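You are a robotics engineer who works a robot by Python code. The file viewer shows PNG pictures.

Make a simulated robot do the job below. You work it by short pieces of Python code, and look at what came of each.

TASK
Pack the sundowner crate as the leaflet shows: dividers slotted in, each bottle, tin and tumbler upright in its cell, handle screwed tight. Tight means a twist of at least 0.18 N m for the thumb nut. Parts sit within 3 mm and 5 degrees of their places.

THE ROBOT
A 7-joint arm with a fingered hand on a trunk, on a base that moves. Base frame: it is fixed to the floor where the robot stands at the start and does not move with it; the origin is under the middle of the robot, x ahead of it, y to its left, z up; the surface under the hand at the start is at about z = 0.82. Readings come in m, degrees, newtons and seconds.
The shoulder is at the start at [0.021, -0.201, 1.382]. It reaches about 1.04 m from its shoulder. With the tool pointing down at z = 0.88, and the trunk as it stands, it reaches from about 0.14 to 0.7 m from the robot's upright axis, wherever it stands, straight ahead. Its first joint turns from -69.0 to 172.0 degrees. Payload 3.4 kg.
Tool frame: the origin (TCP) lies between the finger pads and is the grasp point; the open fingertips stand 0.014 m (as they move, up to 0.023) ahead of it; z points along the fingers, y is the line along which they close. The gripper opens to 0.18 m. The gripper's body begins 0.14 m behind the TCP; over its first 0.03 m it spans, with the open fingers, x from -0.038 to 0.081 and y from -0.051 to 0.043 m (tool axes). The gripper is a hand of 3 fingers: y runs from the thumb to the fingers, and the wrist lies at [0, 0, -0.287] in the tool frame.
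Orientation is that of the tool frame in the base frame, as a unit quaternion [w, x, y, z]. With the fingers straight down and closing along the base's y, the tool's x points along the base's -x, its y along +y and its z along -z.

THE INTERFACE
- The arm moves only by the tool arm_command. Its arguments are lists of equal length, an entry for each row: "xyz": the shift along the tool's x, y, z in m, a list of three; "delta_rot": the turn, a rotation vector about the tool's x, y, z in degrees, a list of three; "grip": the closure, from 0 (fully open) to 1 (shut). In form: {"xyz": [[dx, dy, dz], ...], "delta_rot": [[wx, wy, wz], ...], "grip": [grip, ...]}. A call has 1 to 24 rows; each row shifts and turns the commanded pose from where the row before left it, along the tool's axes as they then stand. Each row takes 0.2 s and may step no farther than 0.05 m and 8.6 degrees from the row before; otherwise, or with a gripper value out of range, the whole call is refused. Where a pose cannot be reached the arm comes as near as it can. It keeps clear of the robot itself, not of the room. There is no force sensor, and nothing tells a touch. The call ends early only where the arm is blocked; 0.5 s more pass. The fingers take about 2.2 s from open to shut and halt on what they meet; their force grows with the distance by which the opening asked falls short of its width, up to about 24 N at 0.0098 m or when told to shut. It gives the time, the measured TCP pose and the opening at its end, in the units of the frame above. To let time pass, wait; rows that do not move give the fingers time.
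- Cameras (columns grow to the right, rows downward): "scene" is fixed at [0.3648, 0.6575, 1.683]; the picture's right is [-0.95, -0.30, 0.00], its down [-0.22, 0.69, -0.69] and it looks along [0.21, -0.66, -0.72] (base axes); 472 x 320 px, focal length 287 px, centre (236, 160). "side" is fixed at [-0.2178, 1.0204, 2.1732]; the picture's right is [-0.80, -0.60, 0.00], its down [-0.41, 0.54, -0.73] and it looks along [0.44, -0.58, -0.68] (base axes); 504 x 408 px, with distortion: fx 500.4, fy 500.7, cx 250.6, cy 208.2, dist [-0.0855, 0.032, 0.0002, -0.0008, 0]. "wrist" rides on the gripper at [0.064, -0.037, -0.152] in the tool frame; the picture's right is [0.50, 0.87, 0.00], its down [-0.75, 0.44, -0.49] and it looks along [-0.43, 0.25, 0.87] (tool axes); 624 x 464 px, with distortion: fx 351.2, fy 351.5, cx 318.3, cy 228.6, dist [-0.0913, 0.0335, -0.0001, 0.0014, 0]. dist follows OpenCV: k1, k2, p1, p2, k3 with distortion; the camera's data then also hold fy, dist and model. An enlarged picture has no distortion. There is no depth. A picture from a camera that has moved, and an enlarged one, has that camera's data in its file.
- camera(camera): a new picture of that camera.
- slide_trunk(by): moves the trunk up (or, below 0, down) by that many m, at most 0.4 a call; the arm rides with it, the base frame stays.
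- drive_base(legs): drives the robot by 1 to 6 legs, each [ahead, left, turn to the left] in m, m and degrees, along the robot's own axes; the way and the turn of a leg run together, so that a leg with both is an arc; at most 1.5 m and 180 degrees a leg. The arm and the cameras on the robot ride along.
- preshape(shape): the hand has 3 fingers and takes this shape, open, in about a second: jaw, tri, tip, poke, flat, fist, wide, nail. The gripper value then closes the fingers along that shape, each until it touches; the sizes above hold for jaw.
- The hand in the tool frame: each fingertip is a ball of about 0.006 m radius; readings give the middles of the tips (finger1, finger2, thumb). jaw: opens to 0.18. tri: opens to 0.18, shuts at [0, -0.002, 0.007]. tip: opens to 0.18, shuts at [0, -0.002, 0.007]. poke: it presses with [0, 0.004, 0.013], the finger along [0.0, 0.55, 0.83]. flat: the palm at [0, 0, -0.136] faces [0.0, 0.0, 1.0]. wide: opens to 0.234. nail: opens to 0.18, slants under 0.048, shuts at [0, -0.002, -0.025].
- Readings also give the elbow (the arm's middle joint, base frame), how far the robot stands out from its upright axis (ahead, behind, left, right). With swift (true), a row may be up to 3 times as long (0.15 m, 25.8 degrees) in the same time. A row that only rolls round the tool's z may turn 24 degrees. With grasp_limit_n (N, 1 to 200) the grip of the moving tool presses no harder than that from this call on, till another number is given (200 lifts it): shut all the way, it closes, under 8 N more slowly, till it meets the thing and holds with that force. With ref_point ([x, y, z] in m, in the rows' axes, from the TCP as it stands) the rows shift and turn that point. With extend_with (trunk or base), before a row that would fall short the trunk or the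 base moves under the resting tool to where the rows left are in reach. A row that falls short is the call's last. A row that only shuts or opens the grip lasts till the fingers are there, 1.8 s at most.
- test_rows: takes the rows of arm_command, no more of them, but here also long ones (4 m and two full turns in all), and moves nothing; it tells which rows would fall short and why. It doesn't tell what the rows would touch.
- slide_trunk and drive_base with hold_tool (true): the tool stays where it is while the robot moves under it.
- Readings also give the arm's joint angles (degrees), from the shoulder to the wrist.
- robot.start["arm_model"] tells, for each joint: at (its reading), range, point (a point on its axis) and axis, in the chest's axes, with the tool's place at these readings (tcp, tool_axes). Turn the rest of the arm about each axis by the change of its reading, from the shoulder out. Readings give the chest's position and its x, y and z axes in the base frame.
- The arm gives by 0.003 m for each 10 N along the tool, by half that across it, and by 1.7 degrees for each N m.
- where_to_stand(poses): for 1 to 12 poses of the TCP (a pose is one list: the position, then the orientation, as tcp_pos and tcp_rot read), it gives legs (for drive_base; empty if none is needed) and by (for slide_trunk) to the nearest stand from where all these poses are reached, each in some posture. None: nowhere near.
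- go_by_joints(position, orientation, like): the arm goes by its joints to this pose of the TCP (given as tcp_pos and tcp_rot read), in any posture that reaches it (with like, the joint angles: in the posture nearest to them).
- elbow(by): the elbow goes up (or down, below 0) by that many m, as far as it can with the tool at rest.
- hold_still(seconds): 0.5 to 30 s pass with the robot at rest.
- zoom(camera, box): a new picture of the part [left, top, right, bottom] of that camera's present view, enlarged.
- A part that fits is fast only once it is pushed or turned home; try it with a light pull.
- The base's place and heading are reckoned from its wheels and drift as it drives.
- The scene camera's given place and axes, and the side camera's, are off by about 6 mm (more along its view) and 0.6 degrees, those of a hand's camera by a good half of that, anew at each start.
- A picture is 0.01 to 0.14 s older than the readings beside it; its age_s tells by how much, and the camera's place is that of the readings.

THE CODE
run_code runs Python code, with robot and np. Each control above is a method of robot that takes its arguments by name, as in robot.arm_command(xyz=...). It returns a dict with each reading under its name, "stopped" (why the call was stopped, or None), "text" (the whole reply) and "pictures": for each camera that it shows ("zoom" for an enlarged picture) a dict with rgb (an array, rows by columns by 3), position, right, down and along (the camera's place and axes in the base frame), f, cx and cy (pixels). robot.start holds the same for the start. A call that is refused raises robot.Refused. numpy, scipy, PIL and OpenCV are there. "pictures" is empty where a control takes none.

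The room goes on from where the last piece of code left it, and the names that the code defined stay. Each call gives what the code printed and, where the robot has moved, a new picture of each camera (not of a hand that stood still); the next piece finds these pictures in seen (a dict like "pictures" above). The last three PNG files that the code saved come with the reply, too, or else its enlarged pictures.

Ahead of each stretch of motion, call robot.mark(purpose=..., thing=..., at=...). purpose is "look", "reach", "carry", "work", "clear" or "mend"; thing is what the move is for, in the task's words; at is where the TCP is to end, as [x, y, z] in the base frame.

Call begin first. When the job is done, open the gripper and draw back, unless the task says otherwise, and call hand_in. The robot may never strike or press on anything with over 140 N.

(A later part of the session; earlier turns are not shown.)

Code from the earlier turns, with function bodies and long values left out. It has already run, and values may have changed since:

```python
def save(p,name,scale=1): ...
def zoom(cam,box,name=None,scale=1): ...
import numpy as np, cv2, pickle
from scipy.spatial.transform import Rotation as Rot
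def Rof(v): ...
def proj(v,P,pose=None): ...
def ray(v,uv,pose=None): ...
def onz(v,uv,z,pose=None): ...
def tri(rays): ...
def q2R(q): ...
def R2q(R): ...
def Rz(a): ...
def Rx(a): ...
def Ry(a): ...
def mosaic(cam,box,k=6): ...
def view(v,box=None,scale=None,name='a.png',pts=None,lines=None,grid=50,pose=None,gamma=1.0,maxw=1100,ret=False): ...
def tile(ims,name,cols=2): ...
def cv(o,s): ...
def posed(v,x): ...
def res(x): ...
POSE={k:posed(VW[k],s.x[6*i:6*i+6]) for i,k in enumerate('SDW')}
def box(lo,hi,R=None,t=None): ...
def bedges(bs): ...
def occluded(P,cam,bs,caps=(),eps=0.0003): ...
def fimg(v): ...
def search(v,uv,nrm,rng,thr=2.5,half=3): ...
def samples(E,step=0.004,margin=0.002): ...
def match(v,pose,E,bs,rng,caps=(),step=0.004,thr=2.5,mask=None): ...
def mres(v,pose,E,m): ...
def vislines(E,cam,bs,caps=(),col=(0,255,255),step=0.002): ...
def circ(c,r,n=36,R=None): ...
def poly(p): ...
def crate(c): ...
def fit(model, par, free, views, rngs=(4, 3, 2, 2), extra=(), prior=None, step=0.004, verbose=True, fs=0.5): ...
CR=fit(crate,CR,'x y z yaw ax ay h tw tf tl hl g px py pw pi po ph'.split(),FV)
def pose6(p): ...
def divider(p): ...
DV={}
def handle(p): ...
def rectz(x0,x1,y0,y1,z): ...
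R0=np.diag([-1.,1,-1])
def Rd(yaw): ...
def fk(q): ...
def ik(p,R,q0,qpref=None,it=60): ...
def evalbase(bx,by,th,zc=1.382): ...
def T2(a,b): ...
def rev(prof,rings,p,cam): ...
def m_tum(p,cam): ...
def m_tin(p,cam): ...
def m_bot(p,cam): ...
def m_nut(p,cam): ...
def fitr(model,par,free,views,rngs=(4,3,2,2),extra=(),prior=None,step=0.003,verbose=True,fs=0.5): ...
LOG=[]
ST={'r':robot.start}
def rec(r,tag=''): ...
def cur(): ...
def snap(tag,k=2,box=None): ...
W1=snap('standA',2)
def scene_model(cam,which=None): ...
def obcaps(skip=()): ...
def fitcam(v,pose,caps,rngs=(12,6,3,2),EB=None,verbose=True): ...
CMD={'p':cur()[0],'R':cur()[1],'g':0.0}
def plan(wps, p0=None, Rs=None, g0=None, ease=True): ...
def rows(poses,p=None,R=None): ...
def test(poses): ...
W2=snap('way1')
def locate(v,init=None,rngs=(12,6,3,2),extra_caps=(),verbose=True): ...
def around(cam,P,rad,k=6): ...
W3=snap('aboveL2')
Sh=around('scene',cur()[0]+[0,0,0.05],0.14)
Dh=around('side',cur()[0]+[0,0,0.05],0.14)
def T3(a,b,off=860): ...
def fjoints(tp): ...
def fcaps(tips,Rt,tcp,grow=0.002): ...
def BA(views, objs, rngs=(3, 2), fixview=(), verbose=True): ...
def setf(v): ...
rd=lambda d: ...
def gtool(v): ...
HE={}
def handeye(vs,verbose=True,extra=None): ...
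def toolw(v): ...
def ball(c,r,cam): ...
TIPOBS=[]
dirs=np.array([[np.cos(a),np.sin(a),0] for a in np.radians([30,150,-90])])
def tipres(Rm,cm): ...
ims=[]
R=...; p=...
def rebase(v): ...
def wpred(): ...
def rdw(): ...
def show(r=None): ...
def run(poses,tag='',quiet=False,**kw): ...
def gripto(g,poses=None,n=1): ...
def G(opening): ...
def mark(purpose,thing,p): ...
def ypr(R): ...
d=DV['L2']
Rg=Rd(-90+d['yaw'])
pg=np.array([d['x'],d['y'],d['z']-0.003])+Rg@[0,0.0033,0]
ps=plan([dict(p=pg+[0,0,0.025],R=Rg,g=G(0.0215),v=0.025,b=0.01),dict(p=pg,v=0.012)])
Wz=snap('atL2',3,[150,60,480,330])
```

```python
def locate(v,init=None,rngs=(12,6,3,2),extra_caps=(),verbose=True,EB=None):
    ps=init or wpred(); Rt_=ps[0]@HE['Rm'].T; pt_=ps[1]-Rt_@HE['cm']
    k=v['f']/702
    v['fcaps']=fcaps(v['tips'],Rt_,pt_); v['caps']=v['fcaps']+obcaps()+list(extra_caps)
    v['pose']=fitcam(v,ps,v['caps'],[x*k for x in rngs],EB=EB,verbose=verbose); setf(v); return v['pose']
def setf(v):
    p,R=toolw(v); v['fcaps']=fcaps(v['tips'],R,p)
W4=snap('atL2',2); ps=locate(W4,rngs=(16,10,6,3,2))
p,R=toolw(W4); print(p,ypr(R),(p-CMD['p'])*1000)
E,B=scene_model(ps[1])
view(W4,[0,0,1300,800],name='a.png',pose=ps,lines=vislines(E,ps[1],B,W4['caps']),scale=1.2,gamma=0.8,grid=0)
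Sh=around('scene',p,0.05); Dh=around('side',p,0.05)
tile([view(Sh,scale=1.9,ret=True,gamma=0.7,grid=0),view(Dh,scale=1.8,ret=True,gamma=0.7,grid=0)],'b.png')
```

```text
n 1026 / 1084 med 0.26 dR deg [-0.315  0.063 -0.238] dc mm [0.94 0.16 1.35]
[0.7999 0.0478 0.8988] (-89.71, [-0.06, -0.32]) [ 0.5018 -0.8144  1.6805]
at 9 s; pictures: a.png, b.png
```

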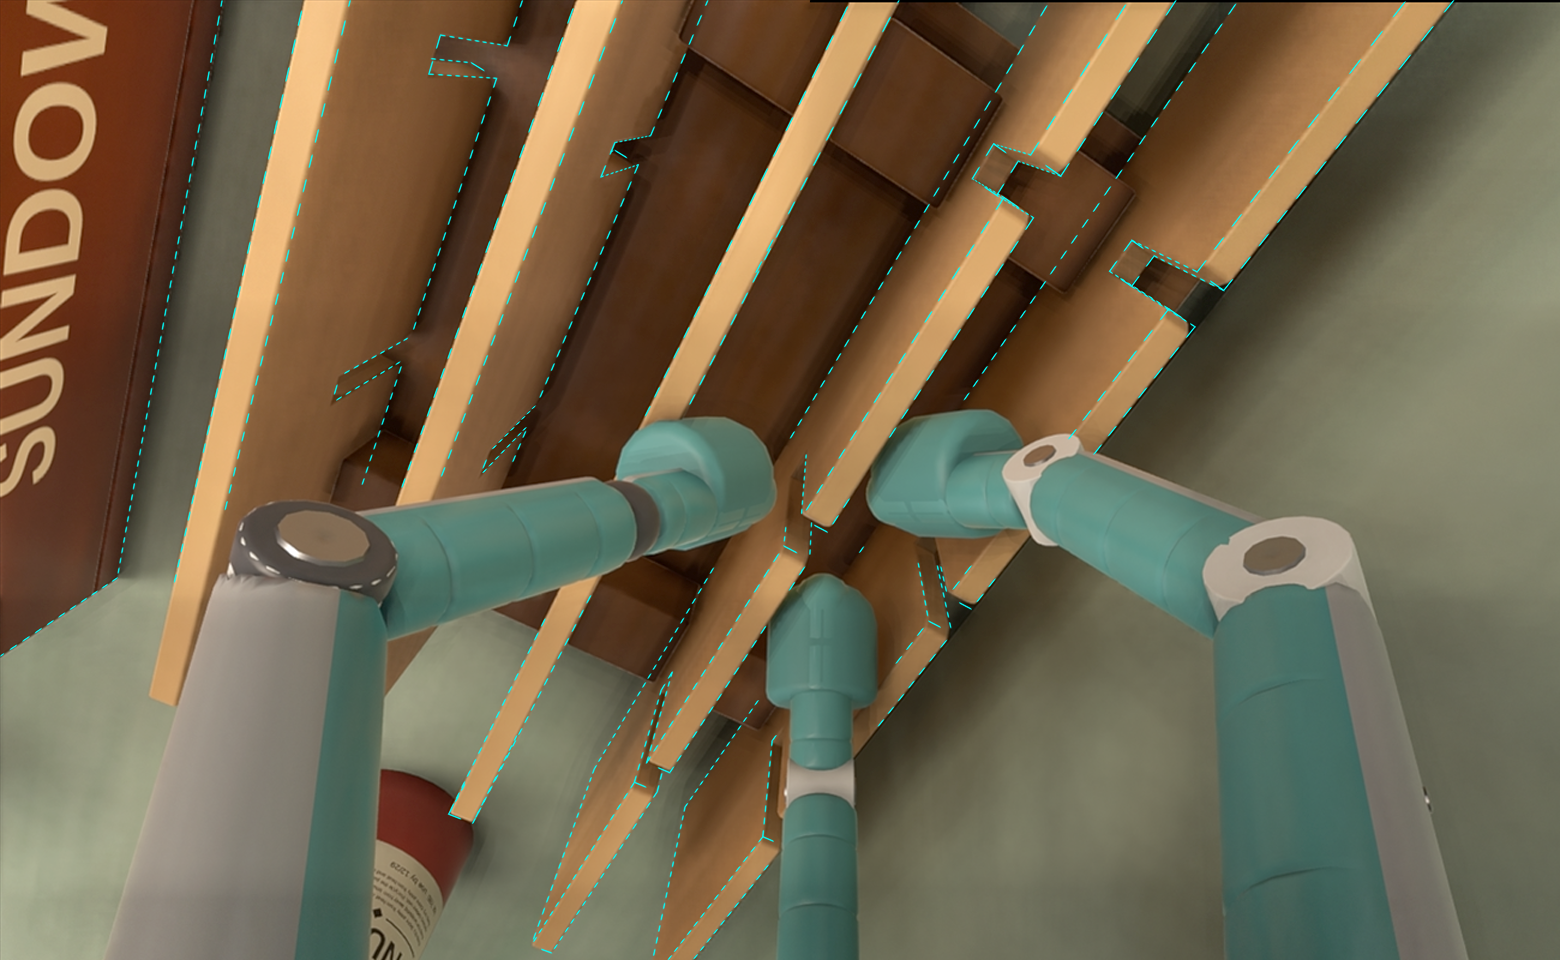

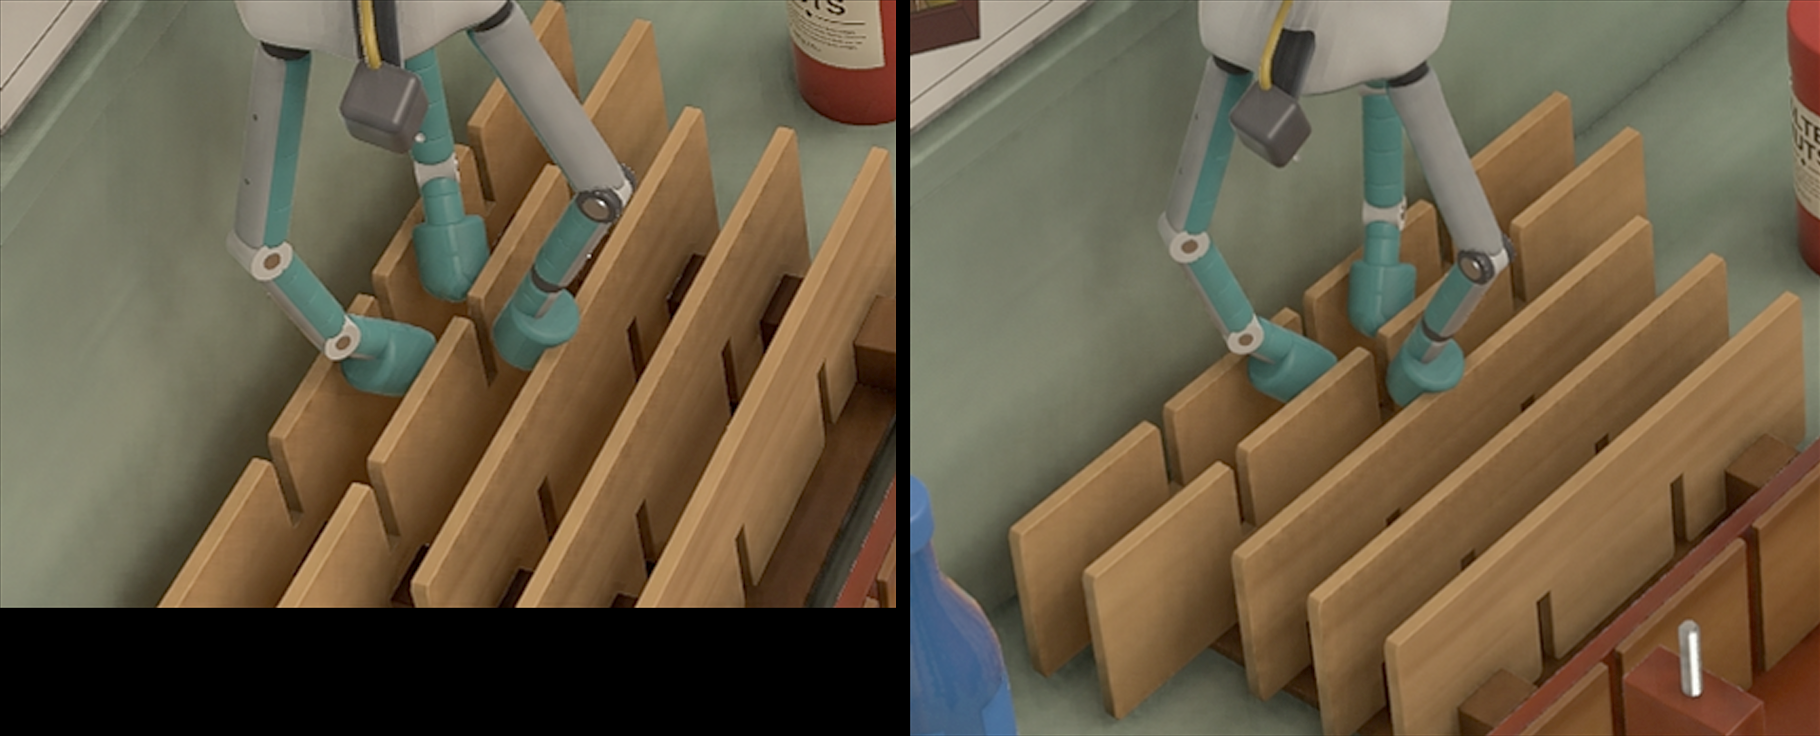

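```python
r=run([(CMD['p']+[0,0.0005,-0.001],CMD['R'],G(0.018))]+[(CMD['p']+[0,0.0005,-0.001],CMD['R'],1.0)]*1,'closeL2')
W5=snap('closeL2',2)
E0,B0=scene_model(None)
DV['L2']['held']=True
ps=locate(W5,init=W4['pose'],rngs=(8,4,3,2),EB=(scene_model(None)[0],B0))
p,R=toolw(W5); print(p,ypr(R),(p-CMD['p'])*1000)
def fitheld(model,par,vs,free='x y z yaw rx ry'.split(),rngs=(10,6,3,2),**kw):
    return fit(model,par,free,[(v,v['pose'],v['caps']) for v in vs],rngs=rngs,extra=scene_model(None)[1],step=0.002,prior={k:(0.02 if k in 'xyz' else 5) for k in free},**kw)
d=fitheld(divider,DV['L2'],[W5])
view(W5,[0,0,1300,800],name='a.png',pose=ps,lines=vislines(divider(d)[0],ps[1],B0,W5['caps']),scale=1.2,gamma=0.8,grid=0)
```

```text
t 10.6 tcp(world) [0.8003 0.047  0.8971] yaw/tilt (-89.57, [0.08, -0.4]) open 0.0037 stopped None
  q [56.4, 39.0, -62.5, 71.7, 63.7, -86.5, 46.9] tips [[0.0037, 0.0024, 0.0053], [-0.0036, 0.0016, 0.0059], [-0.0007, -0.0065, 0.0061]] chest z 1.3836
  rows 2 read-cmd mm [ 0.91 -2.1   0.93] deg [-0.4  -0.08 -0.1 ]
 n 700 / 755 med 0.3 dR deg [ 0.038 -0.025  0.01 ] dc mm [ 0.08 -0.05 -2.16]
[0.8    0.0479 0.8966] (-89.7, [-0.04, -0.28]) [ 0.6541 -1.2631  0.4889]
  n/med px: [(418, 0.18)]
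   {'x': (0.7947, 0.0001), 'y': (0.0483, 0.0), 'z': (0.8997, 0.0002), 'yaw': (0.482, 0.0187), 'rx': (-0.1769, 0.0907), 'ry': (-1.5292, 0.0237)}
at 11 s; pictures: scene, wrist, side, a.png
```

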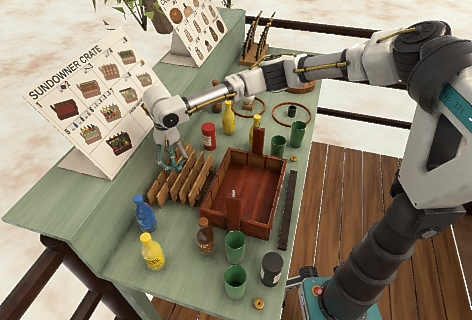

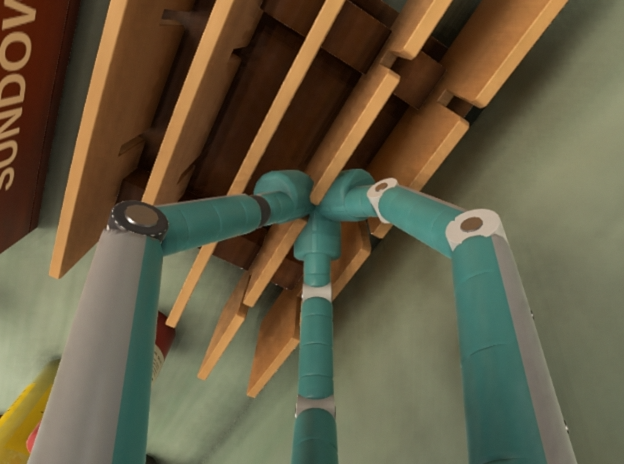

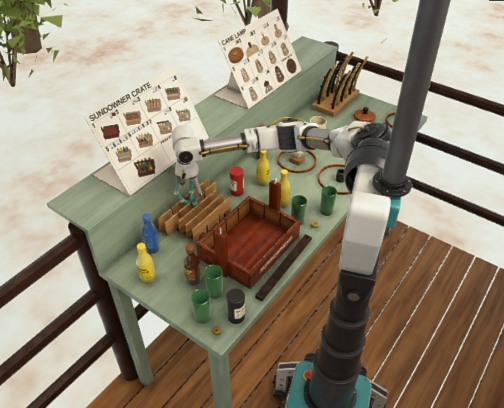

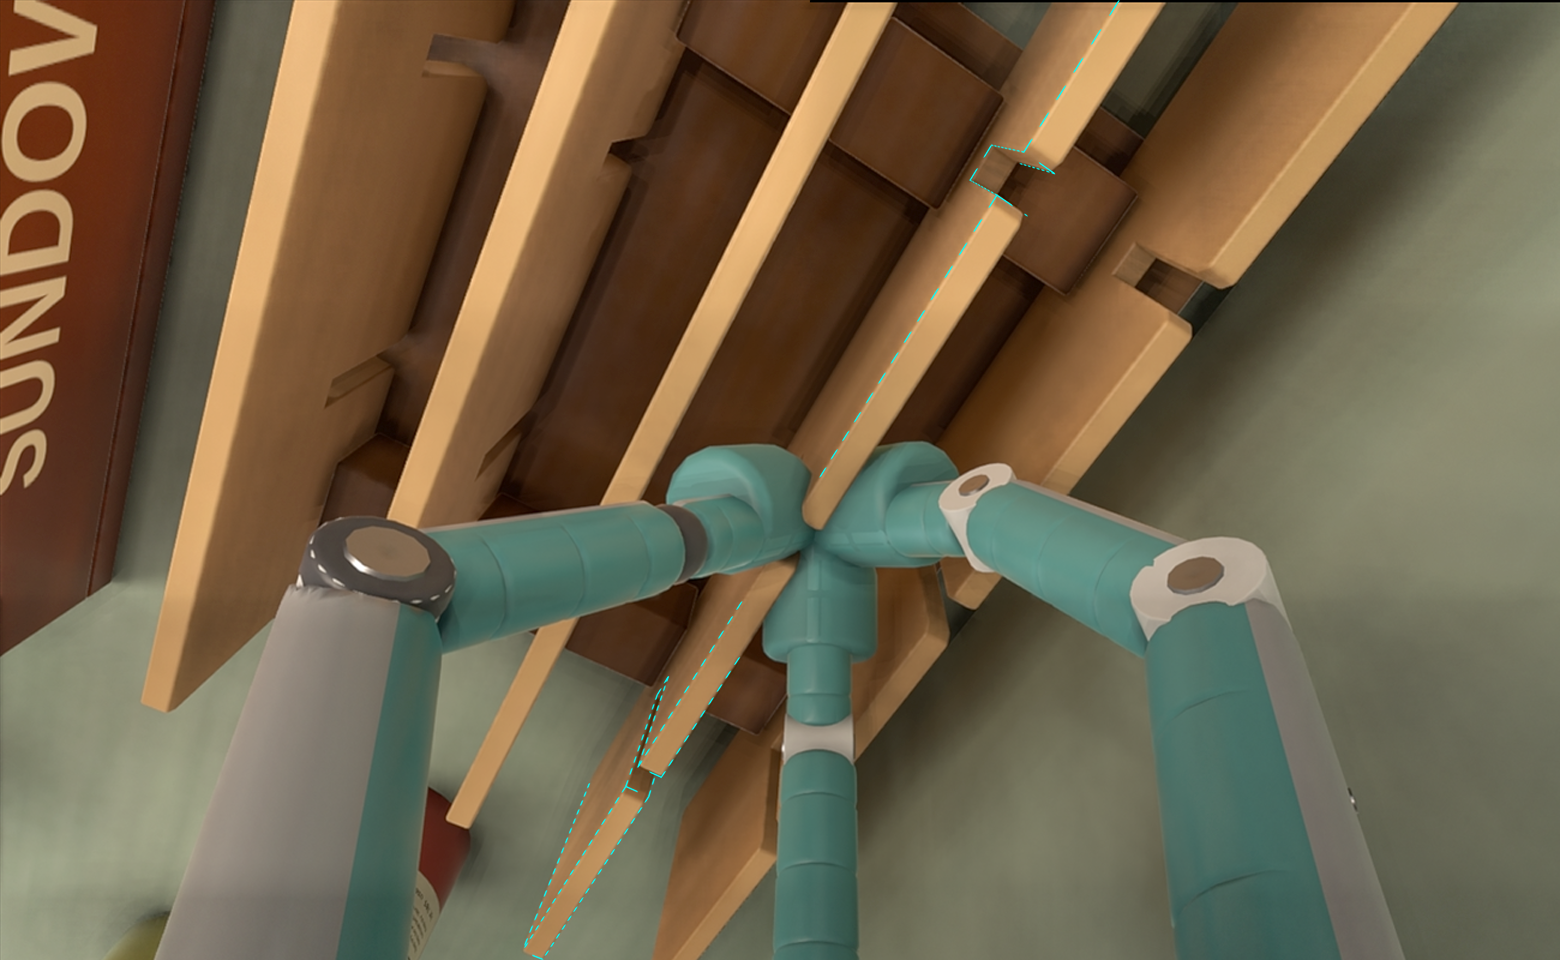

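```python
rebase(W5)
d=DV['L2']; Rg=Rd(-90+d['yaw']); pg=np.array([d['x'],d['y'],d['z']-0.0035])+Rg@[0.019,0.0030,0]
mark('mend','long divider',pg)
r=run(gripto(G(0.021)),'reopen')
W6=snap('reopen',2)
ps=locate(W6,init=W5['pose'],rngs=(8,4,3,2),EB=(crate(CR)[0],B0)) if False else locate(W6,init=W5['pose'],rngs=(8,4,3,2),EB=(scene_model(None)[0],B0))
p,R=toolw(W6); print(p,ypr(R),(p-CMD['p'])*1000)
d=fitheld(divider,DV['L2'],[W6])
view(W6,[0,0,1300,800],name='a.png',pose=ps,lines=vislines(np.concatenate([scene_model(None)[0],divider(d)[0]]),ps[1],B0,W6['caps']),scale=1.0,gamma=0.8,grid=0)
```

```text
tool (vision) [0.8    0.0479 0.8966] (-89.7, [-0.04, -0.28]) minus commanded: mm [ 0.65 -1.26  0.49] deg [-0.28  0.04 -0.23]
t 11.7 tcp(world) [0.8016 0.0486 0.8975] yaw/tilt (-89.82, [0.08, -0.4]) open 0.0238 stopped None
  q [56.5, 39.0, -62.5, 71.8, 63.7, -86.5, 47.0] tips [[0.0139, 0.0083, 0.0072], [-0.0155, 0.0082, 0.007], [0.0003, -0.0189, 0.0076]] chest z 1.3836
  rows 1 read-cmd mm [1.57 0.75 0.84] deg [-0.12 -0.12 -0.12]
 n 693 / 742 med 0.31 dR deg [-0.012 -0.075 -0.015] dc mm [ 0.2  -0.01  0.5 ]
[0.8004 0.0478 0.8972] (-89.71, [0.04, -0.29]) [ 0.3733 -0.0477  0.5658]
  n/med px: [(472, 0.15)]
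   {'x': (0.7966, 0.0), 'y': (0.0484, 0.0), 'z': (0.8998, 0.0001), 'yaw': (0.4974, 0.0128), 'rx': (-0.1689, 0.0596), 'ry': (0.1548, 0.0207)}
at 12 s; pictures: scene, wrist, side, a.png
```

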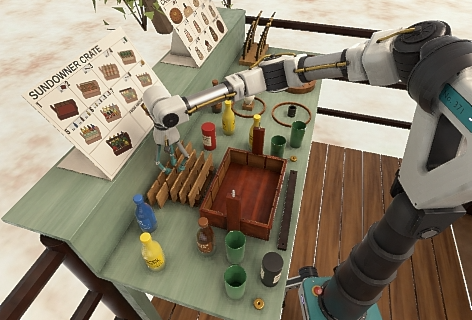

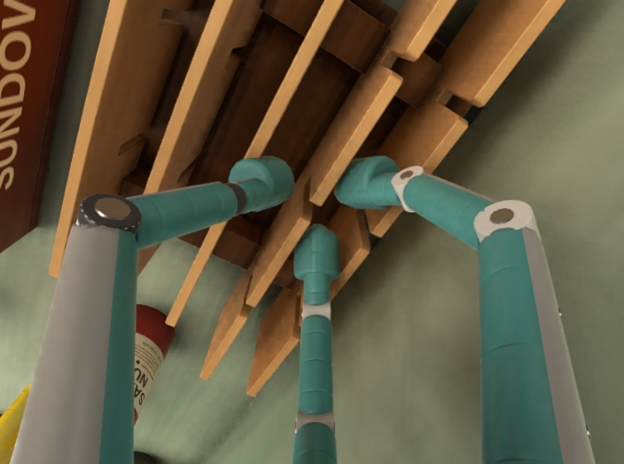

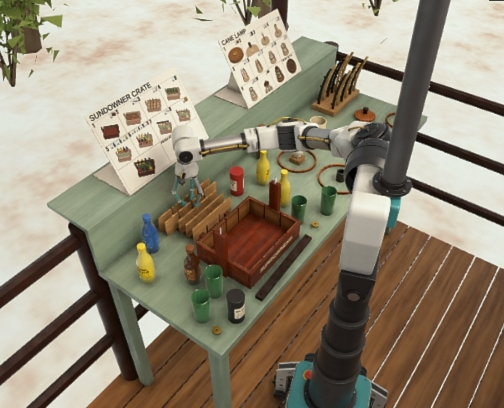

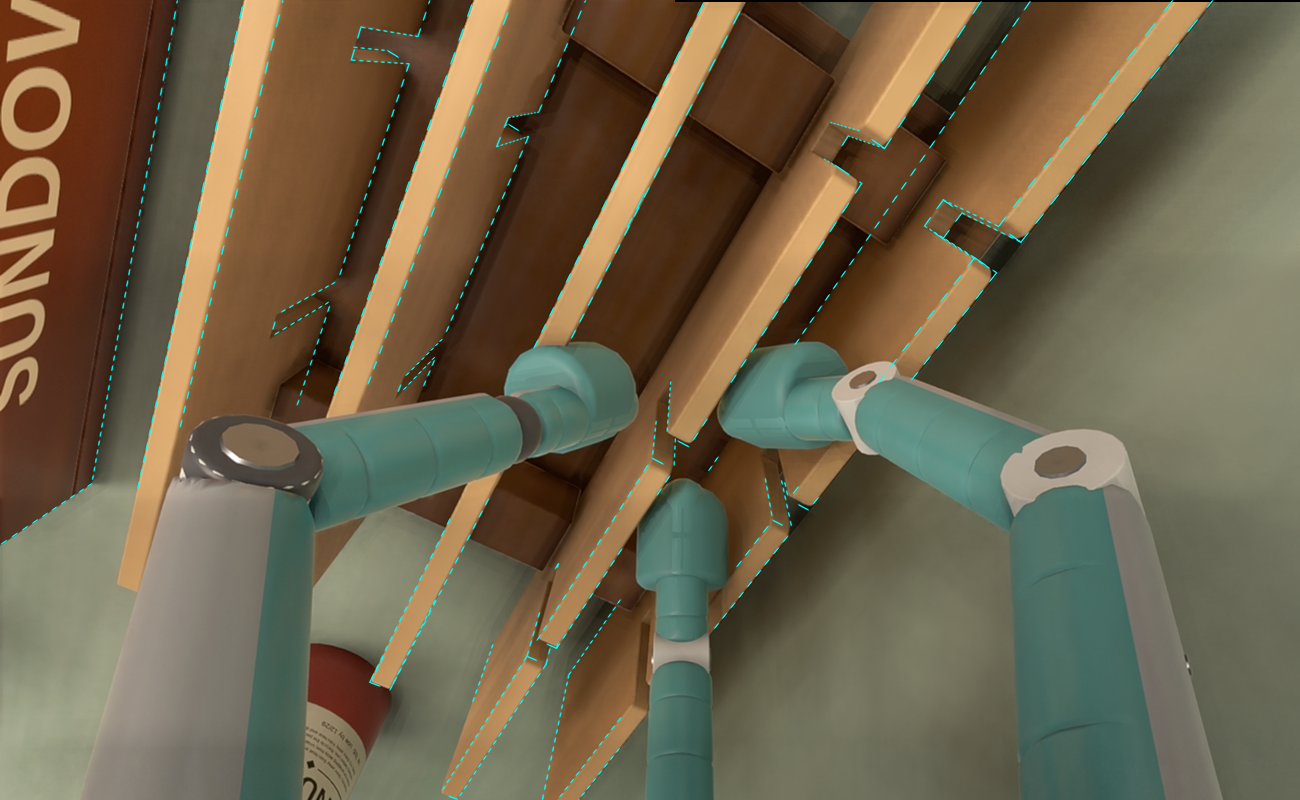

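```python
rebase(W6)
ps=plan([dict(p=pg,R=Rg,v=0.012)]); ps+=gripto(1.0,ps)
r=run(ps,'closeL2b')
W7=snap('closeL2b',2)
ps=locate(W7,rngs=(10,5,3,2),EB=(scene_model(None)[0],B0))
p,R=toolw(W7); print(p,ypr(R),(p-CMD['p'])*1000)
d=fitheld(divider,DV['L2'],[W7])
view(W7,[0,0,1300,800],name='a.png',pose=ps,lines=vislines(divider(d)[0],ps[1],divider(d)[1],W7['caps']),scale=1.0,gamma=0.8,grid=0)
```

```text
tool (vision) [0.8004 0.0478 0.8972] (-89.71, [0.04, -0.29]) minus commanded: mm [ 0.37 -0.05  0.57] deg [-0.01 -0.08 -0.01]
t 13.9 tcp(world) [0.8    0.0664 0.8966] yaw/tilt (-89.65, [-0.16, 0.17]) open 0.0071 stopped None
  q [56.8, 37.0, -62.5, 70.8, 63.5, -86.7, 47.7] tips [[0.0052, 0.0041, 0.0078], [-0.0086, 0.0045, 0.0075], [-0.0003, -0.0131, 0.008]] chest z 1.3836
  rows 4 read-cmd mm [ 1.12 -1.2  -0.07] deg [ 0.17  0.16 -0.18]
 n 727 / 783 med 0.32 dR deg [ 0.287  0.209 -0.216] dc mm [1.03 0.12 0.08]
[0.7991 0.0684 0.8962] (-89.69, [-0.21, 0.29]) [ 0.243   0.7189 -0.3869]
  n/med px: [(454, 0.18)]
   {'x': (0.7941, 0.0), 'y': (0.0485, 0.0), 'z': (0.8999, 0.0002), 'yaw': (0.5061, 0.0157), 'rx': (-0.1407, 0.0791), 'ry': (-1.8177, 0.0217)}
at 14 s; pictures: scene, wrist, side, a.png
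```

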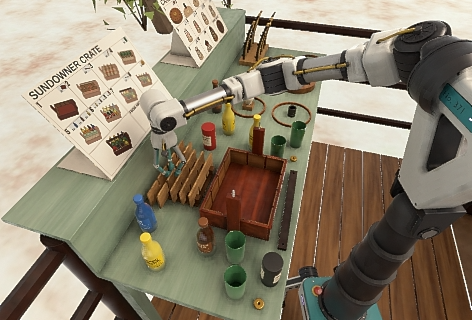

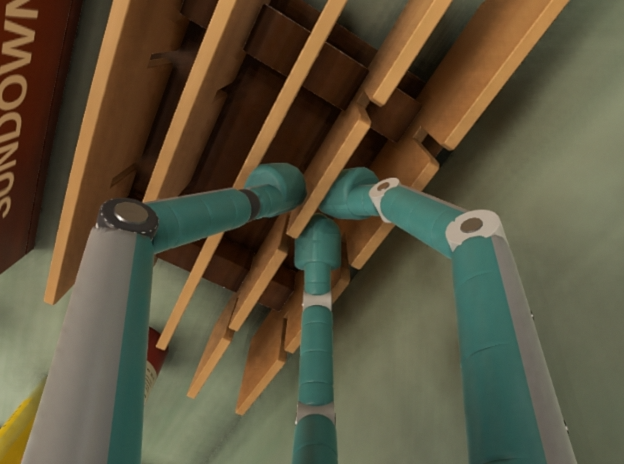

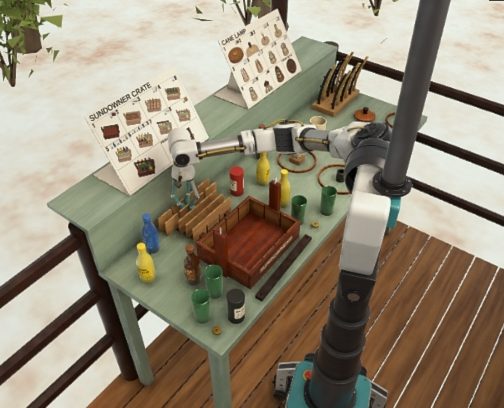

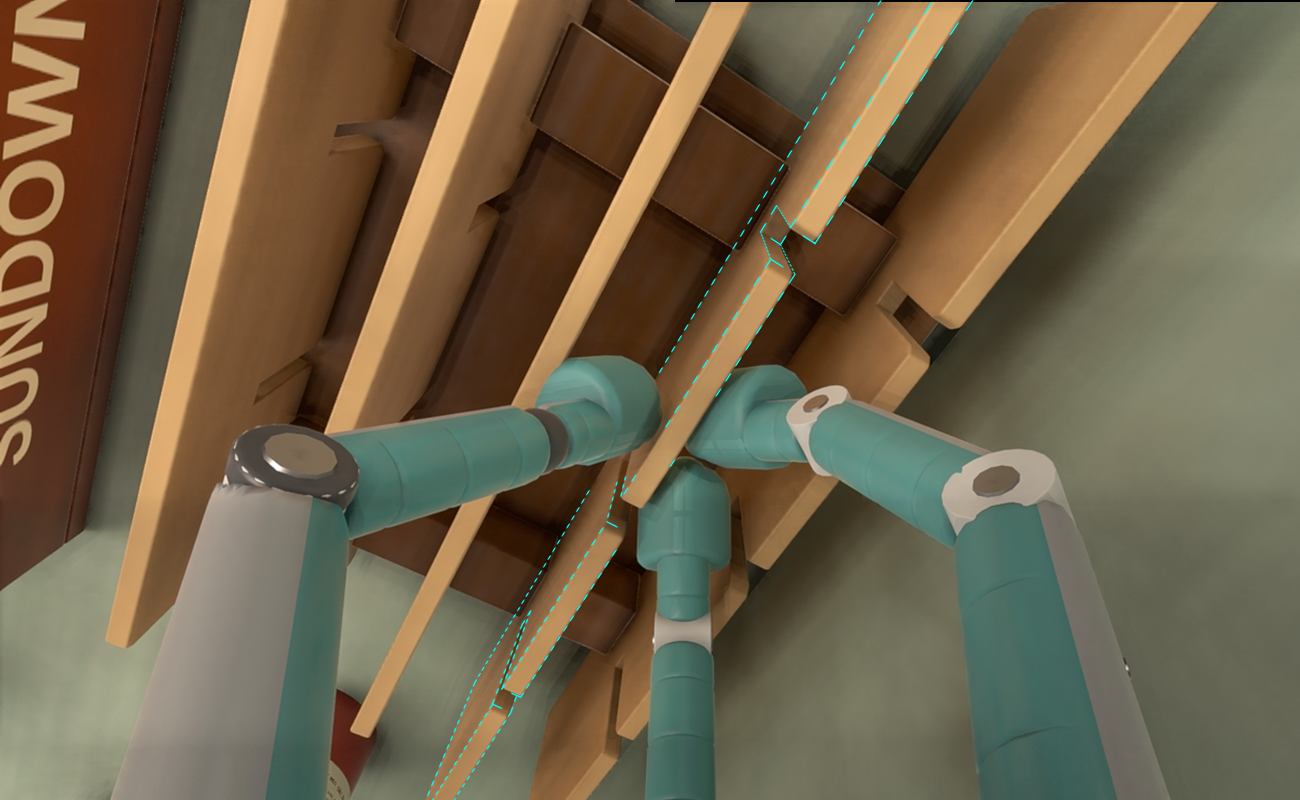

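```python
rebase(W7)
p0=CMD['p'].copy()
mark('carry','long divider',p0+[-0.05,0,0.095])
ps=plan([dict(p=p0+[0.0015,0,0.008],R=Rg,v=0.008,b=0.002),dict(p=p0+[0.0015,0,0.035],v=0.015,b=0.005),dict(p=p0+[0.0015,0,0.092],v=0.03,b=0.015),dict(p=p0+[-0.05,0,0.095],v=0.03)])
r=run(ps,'liftL2')
W8=snap('liftL2',2)
ps=locate(W8,rngs=(10,5,3,2))
p,R=toolw(W8); print(p,ypr(R),(p-CMD['p'])*1000)
def carry_par(par,T0,T1):
    (p0,R0_),(p1,R1_)=T0,T1; R,t=pose6(par); M=R1_@R0_.T; R2=M@R; t2=p1+M@(t-p0)
    a=Rot.from_matrix(R2).as_euler('ZXY',degrees=True)
    return {**par,'x':t2[0],'y':t2[1],'z':t2[2],'yaw':a[0],'rx':a[1],'ry':a[2]}
d0=carry_par(d,toolw(W7),toolw(W8)); print(rd(d0))
Sh=around('scene',p-[0,0.02,0.03],0.15); Dh=around('side',p-[0,0.02,0.03],0.15); Sh['pose']=POSE['S']; Dh['pose']=POSE['D']
tile([view(v,ret=True,gamma=0.7,grid=0,pose=v['pose'],lines=list(divider(d0)[0]),maxw=850) for v in (Sh,Dh)],'b.png')
view(W8,[0,0,1300,800],name='a.png',pose=ps,lines=vislines(divider(d0)[0],ps[1],divider(d0)[1],W8['caps']),scale=1.0,gamma=0.8,grid=0)
```

```text
tool (vision) [0.7991 0.0684 0.8962] (-89.69, [-0.21, 0.29]) minus commanded: mm [ 0.24  0.72 -0.39] deg [ 0.29  0.21 -0.22]
t 16.0 tcp(world) [0.7493 0.0687 0.9921] yaw/tilt (-89.17, [0.16, -0.32]) open 0.0077 stopped None
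  q [58.5, 45.7, -59.3, 92.6, 68.2, -97.7, 58.6] tips [[0.0028, 0.0037, 0.0058], [-0.0042, 0.0033, 0.0057], [-0.0007, -0.0091, 0.0057]] chest z 1.381
  rows 8 read-cmd mm [0.19 0.31 0.82] deg [-0.32 -0.16  0.3 ]
 n 988 / 1278 med 0.32 dR deg [-0.108 -0.011  0.333] dc mm [-1.24  0.49  0.03]
[0.7483 0.0688 0.9914] (-89.14, [0.01, -0.11]) [-0.8321  0.4312  0.1599]
{'x': np.float64(0.7435), 'y': np.float64(0.0489), 'z': np.float64(0.9952), 'yaw': np.float64(1.0533), 'rx': np.float64(-0.5382), 'ry': np.float64(-2.033), 'L': 0.2874, 'H': 0.0686, 'T': 0.0058, 'g': 0.0069, 'sd': 0.0352, 'p': 0.0719, 'long': True, 'held': True}
at 16 s; pictures: scene, wrist, side, b.png, a.png
```

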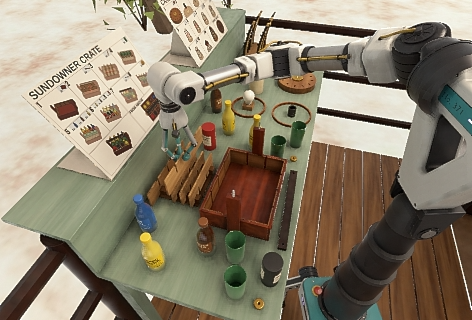

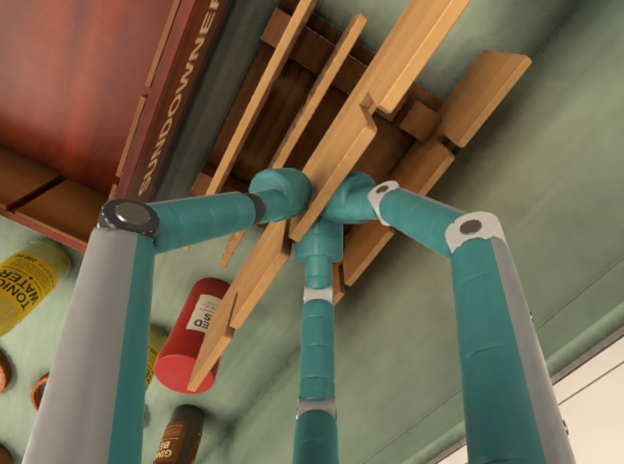

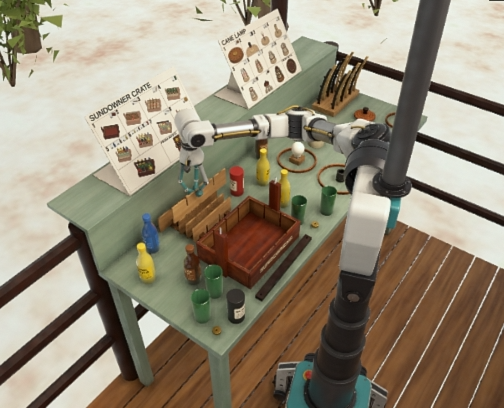

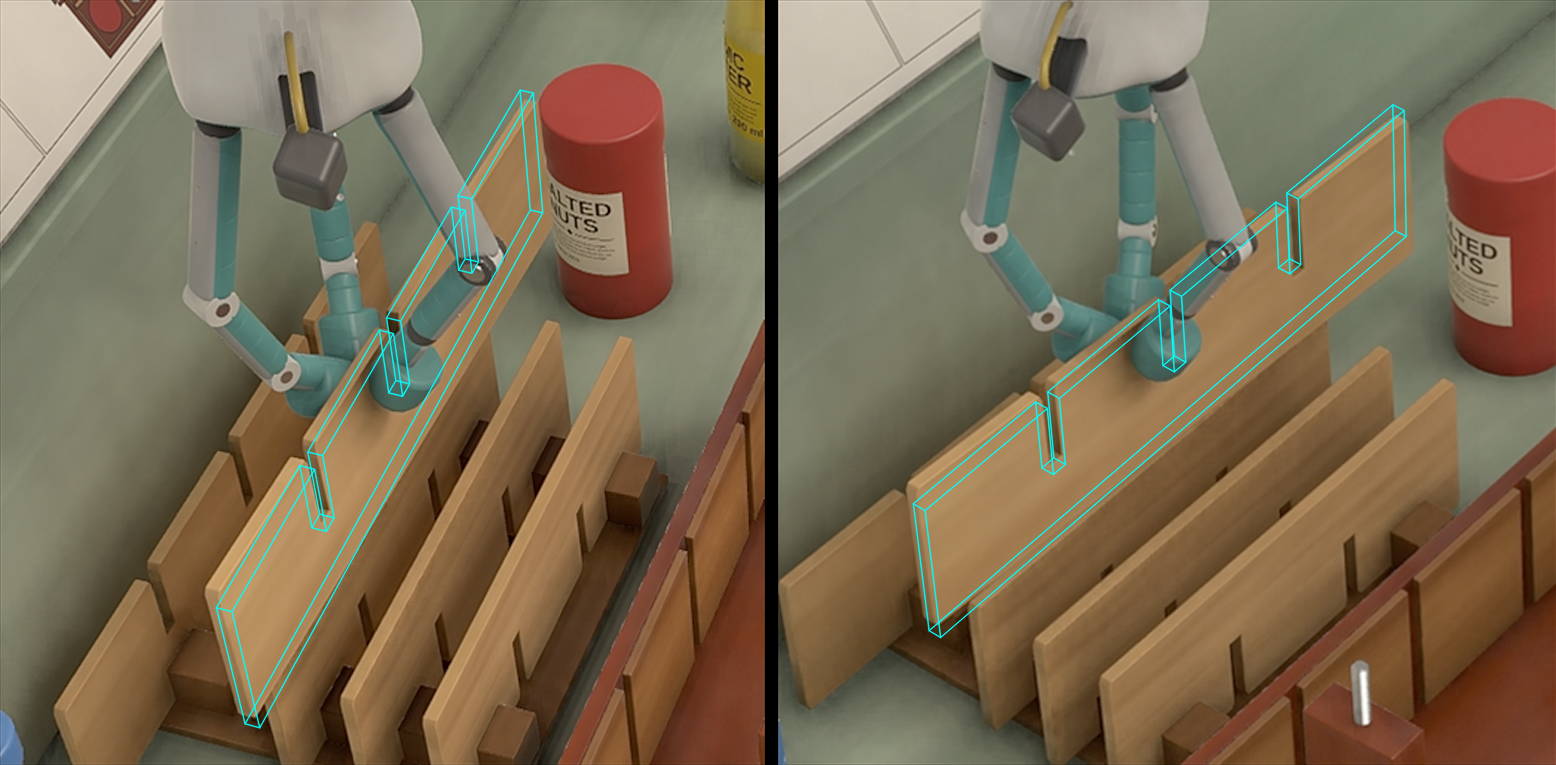

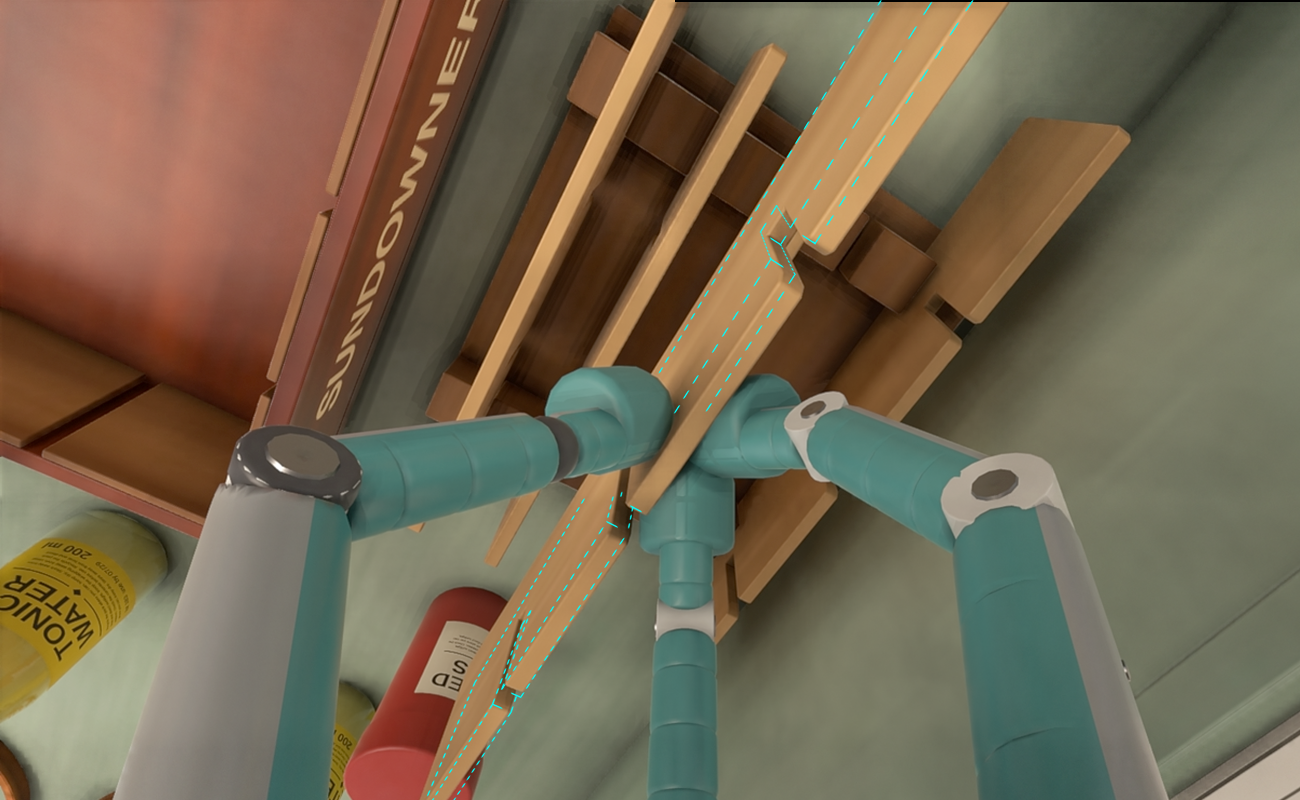

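```python
def handcaps(v):
    p,R=toolw(v); return v['fcaps']+[(p+R@[0,0,-0.175],p+R@[0,0,-0.30],0.052),(p+R@[0.066,-0.038,-0.165],p+R@[0.03,-0.02,-0.18],0.024)]
def fixviews(P,rad,w,k=6):
    out=[]
    for cam,key in(('scene','S'),('side','D')):
        v=around(cam,P,rad,k); v['pose']=POSE[key]; v['caps']=handcaps(w)+obcaps(); v['fcaps']=handcaps(w); out.append(v)
    return out
for v in (Sh,Dh): v['caps']=handcaps(W8)+obcaps()
def multistart(model,par,vs,starts,**kw):
    best=None
    for s in starts:
        q=fitheld(model,{**par,**{k:par[k]+x for k,x in s.items()}},vs,verbose=False,**kw)
        E,B=model(q); sc=0
        for v in vs:
            m=match(v,v['pose'],E,list(B)+scene_model(None)[1],2,v['caps'],0.002); sc+=(np.abs(mres(v,v['pose'],E,m))<0.7).sum()
        if best is None or sc>best[0]: best=(sc,q)
    return best[1]
d1=multistart(divider,d0,[Sh,Dh],[{'rx':a,'ry':b,'x':0.002} for a in(1,3,4.5) for b in (0,3)],rngs=(8,4,2))
d1=fitheld(divider,d1,[Sh,Dh],rngs=(3,2)); d1=fitheld(divider,d1,[W8],rngs=(5,3,2)); d1=fitheld(divider,d1,[Sh,Dh,W8],rngs=(3,2))
def ovl(model,par,vs,name='a.png',maxw=700,wbox=[300,0,1100,900]):
    E,B=model(par); ims=[]
    for v in vs:
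        ims.append(view(v,wbox if v['cam']=='wrist' and v['rgb'].shape[1]>1200 else None,ret=True,gamma=0.7,grid=0,pose=v['pose'],lines=vislines(E,v['pose'][1],list(B)+scene_model(None)[1],v['caps']),maxw=maxw))
    tile(ims,name,len(vs))
ovl(divider,d1,[Sh,Dh,W8])
```

```text
n/med px: [(492, 0.08), (534, 0.15)]
   {'x': (0.7448, 0.0001), 'y': (0.0482, 0.0001), 'z': (0.9964, 0.0001), 'yaw': (-0.1042, 0.0151), 'rx': (1.6922, 0.0263), 'ry': (1.3044, 0.0265)}
  n/med px: [(459, 0.18)]
   {'x': (0.7452, 0.0), 'y': (0.0483, 0.0), 'z': (0.9958, 0.0002), 'yaw': (-0.1127, 0.0152), 'rx': (1.6197, 0.0648), 'ry': (1.4681, 0.0236)}
  n/med px: [(491, 0.12), (531, 0.16), (460, 0.21)]
   {'x': (0.7452, 0.0), 'y': (0.048, 0.0), 'z': (0.9958, 0.0), 'yaw': (-0.0975, 0.0073), 'rx': (1.691, 0.0193), 'ry': (1.4258, 0.0151)}
at 16 s; pictures: a.png
```

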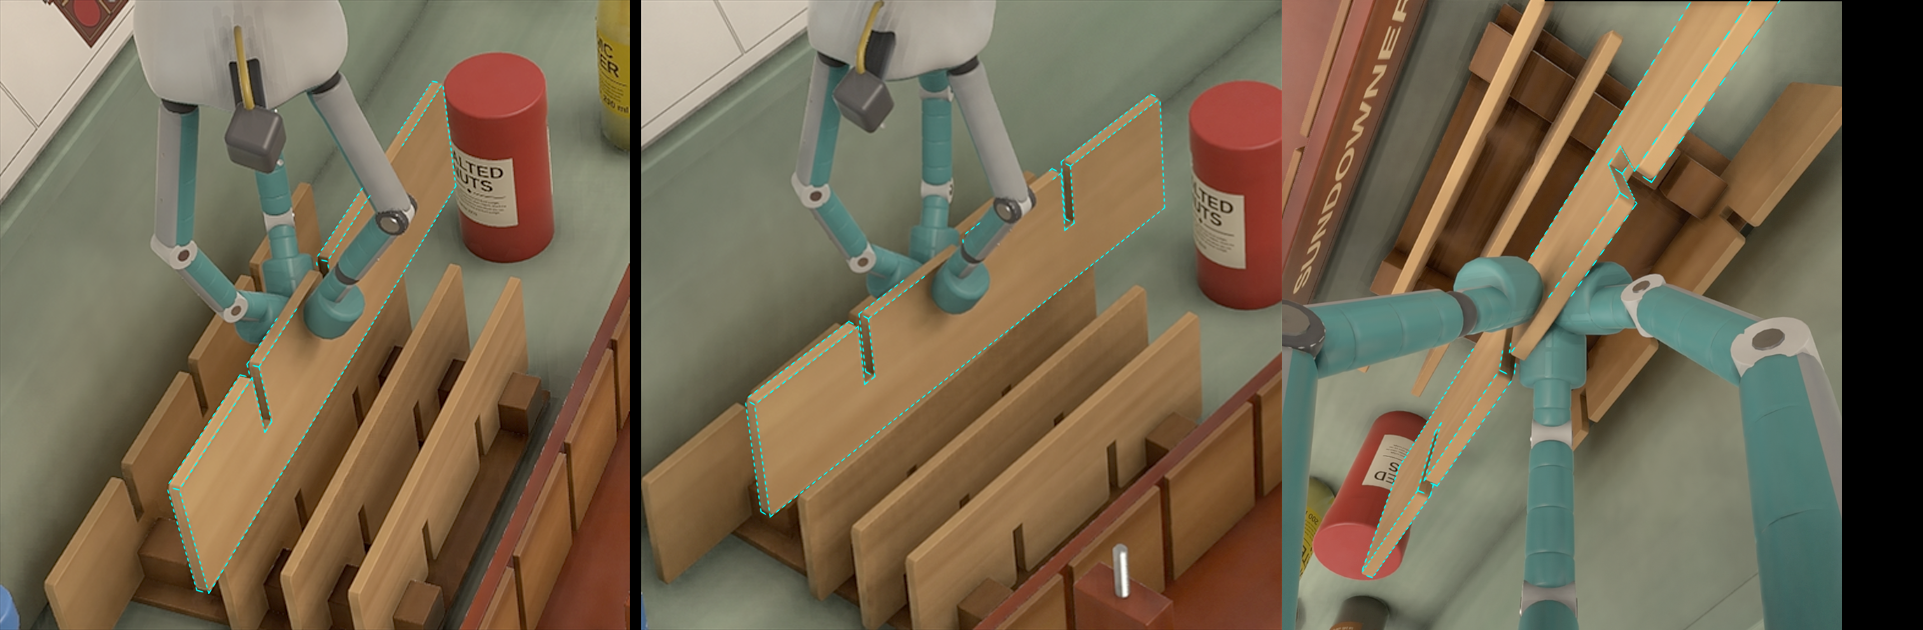

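```python
def crw(x,y,z): return Rz(CR['yaw'])@np.array([x,y,z])+[CR['x'],CR['y'],CR['z']]
def tool_for(par,T,pos,Rw):
    R,t=pose6(par); M=Rw@R.T; return pos+M@(T[0]-t),M@T[1]
def inloc(par):
    R,t=pose6(par); Rc=Rz(CR['yaw']); return Rc.T@R,Rc.T@(t-crw(0,0,0))
def report_div(par,cx=None,cy=None):
    R,t=inloc(par); L=par['L']/2; H=par['H']
    for nm,s in(('end-',-1),('end+',1)):
        b=R@[0,s*L,-H]+t; tp=R@[0,s*L,0]+t
        print('   %s bottom'%nm,(b*1000).round(2),'top',(tp*1000).round(2))
    print('   centre bottom',((R@[0,0,-H]+t)*1000).round(2),'angles',Rot.from_matrix(R).as_euler('ZXY',degrees=True).round(2))
def look_held(model,par0,tag,rad=0.16,rngs=(8,4,2),starts=({},),off=(0,0,-0.03),fixed=True):
    w=snap(tag,2)
    par=carry_par(par0[0],par0[1],(CMD['p'],CMD['R']))
    E,B=scene_model(None)
    locate(w,rngs=(10,5,3,2),EB=(E,B+list(model(par)[1])))
    T=toolw(w); par=carry_par(par0[0],par0[1],T)
    vs=(fixviews(pose6(par)[1]+off,rad,w) if fixed else [])+[w]
    q=multistart(model,par,vs,list(starts),rngs=rngs) if len(starts)>1 else fitheld(model,par,vs,rngs=rngs,verbose=False)
    locate(w,init=w['pose'],rngs=(3,2),EB=(E,B+list(model(q)[1])),verbose=False)
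    q=fitheld(model,q,vs,rngs=(3,2)); T=toolw(w)
    print('  slip in hand:',{k:round(float((q[k]-par[k])*(1000 if k in 'xyz' else 1)),2) for k in 'x y z yaw rx ry'.split()})
    rebase(w); return q,T,vs
rebase(W8); held=(d1,toolw(W8))
Rc=Rz(CR['yaw'])
pT,RT=tool_for(*held,crw(0.036,0,CR['h']+0.0688+0.012),Rc)
mark('carry','long divider',pT-[0,0,0.081])
ps=plan([dict(p=pT+[0.04,0,0.008],R=RT,v=0.04,b=0.02),dict(p=pT,v=0.02)])
r=run(ps,'hoverL2')
q,T,vs=look_held(divider,held,'hoverL2',starts=[{'rx':a} for a in(0,1.5,3)]); held=(q,T)
report_div(q); ovl(divider,q,vs)
```

```text
tool (vision) [0.7483 0.0688 0.9914] (-89.14, [0.01, -0.11]) minus commanded: mm [-0.83  0.43  0.16] deg [-0.11 -0.01  0.33]
t 18.2 tcp(world) [0.5622 0.0675 0.979 ] yaw/tilt (-88.76, [1.23, -1.68]) open 0.0077 stopped None
  q [45.1, 58.1, -59.8, 130.3, 65.2, -98.5, 83.1] tips [[0.0031, 0.0042, 0.0065], [-0.0042, 0.0033, 0.0057], [0.0001, -0.0089, 0.0048]] chest z 1.3822
  rows 7 read-cmd mm [ 1.25  0.35 -1.75] deg [ 0.11  0.22 -0.26]
 n 1483 / 1791 med 0.28 dR deg [ 0.198  0.194 -0.267] dc mm [ 0.98 -1.07 -1.25]
  n/med px: [(300, 0.08), (446, 0.13), (463, 0.14)]
   {'x': (0.5579, 0.0), 'y': (0.0461, 0.0), 'z': (0.9846, 0.0001), 'yaw': (0.0253, 0.0081), 'rx': (1.0337, 0.0287), 'ry': (0.4021, 0.0143)}
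  slip in hand: {'x': -0.14, 'y': 0.38, 'z': 0.57, 'yaw': -0.27, 'rx': 0.83, 'ry': 0.21}
  tool (vision) [0.5611 0.0664 0.9791] (-88.77, [1.25, -1.59]) minus commanded: mm [ 0.17 -0.78 -1.63] deg [ 0.2   0.2  -0.27]
   end- bottom [  34.14 -142.79   87.6 ] top [  34.61 -144.03  156.22]
   end+ bottom [ 36.81 144.5   92.78] top [ 37.28 143.26 161.4 ]
   centre bottom [35.47  0.86 90.19] angles [-0.53  1.03  0.4 ]
at 18 s; pictures: scene, wrist, side, a.png
```

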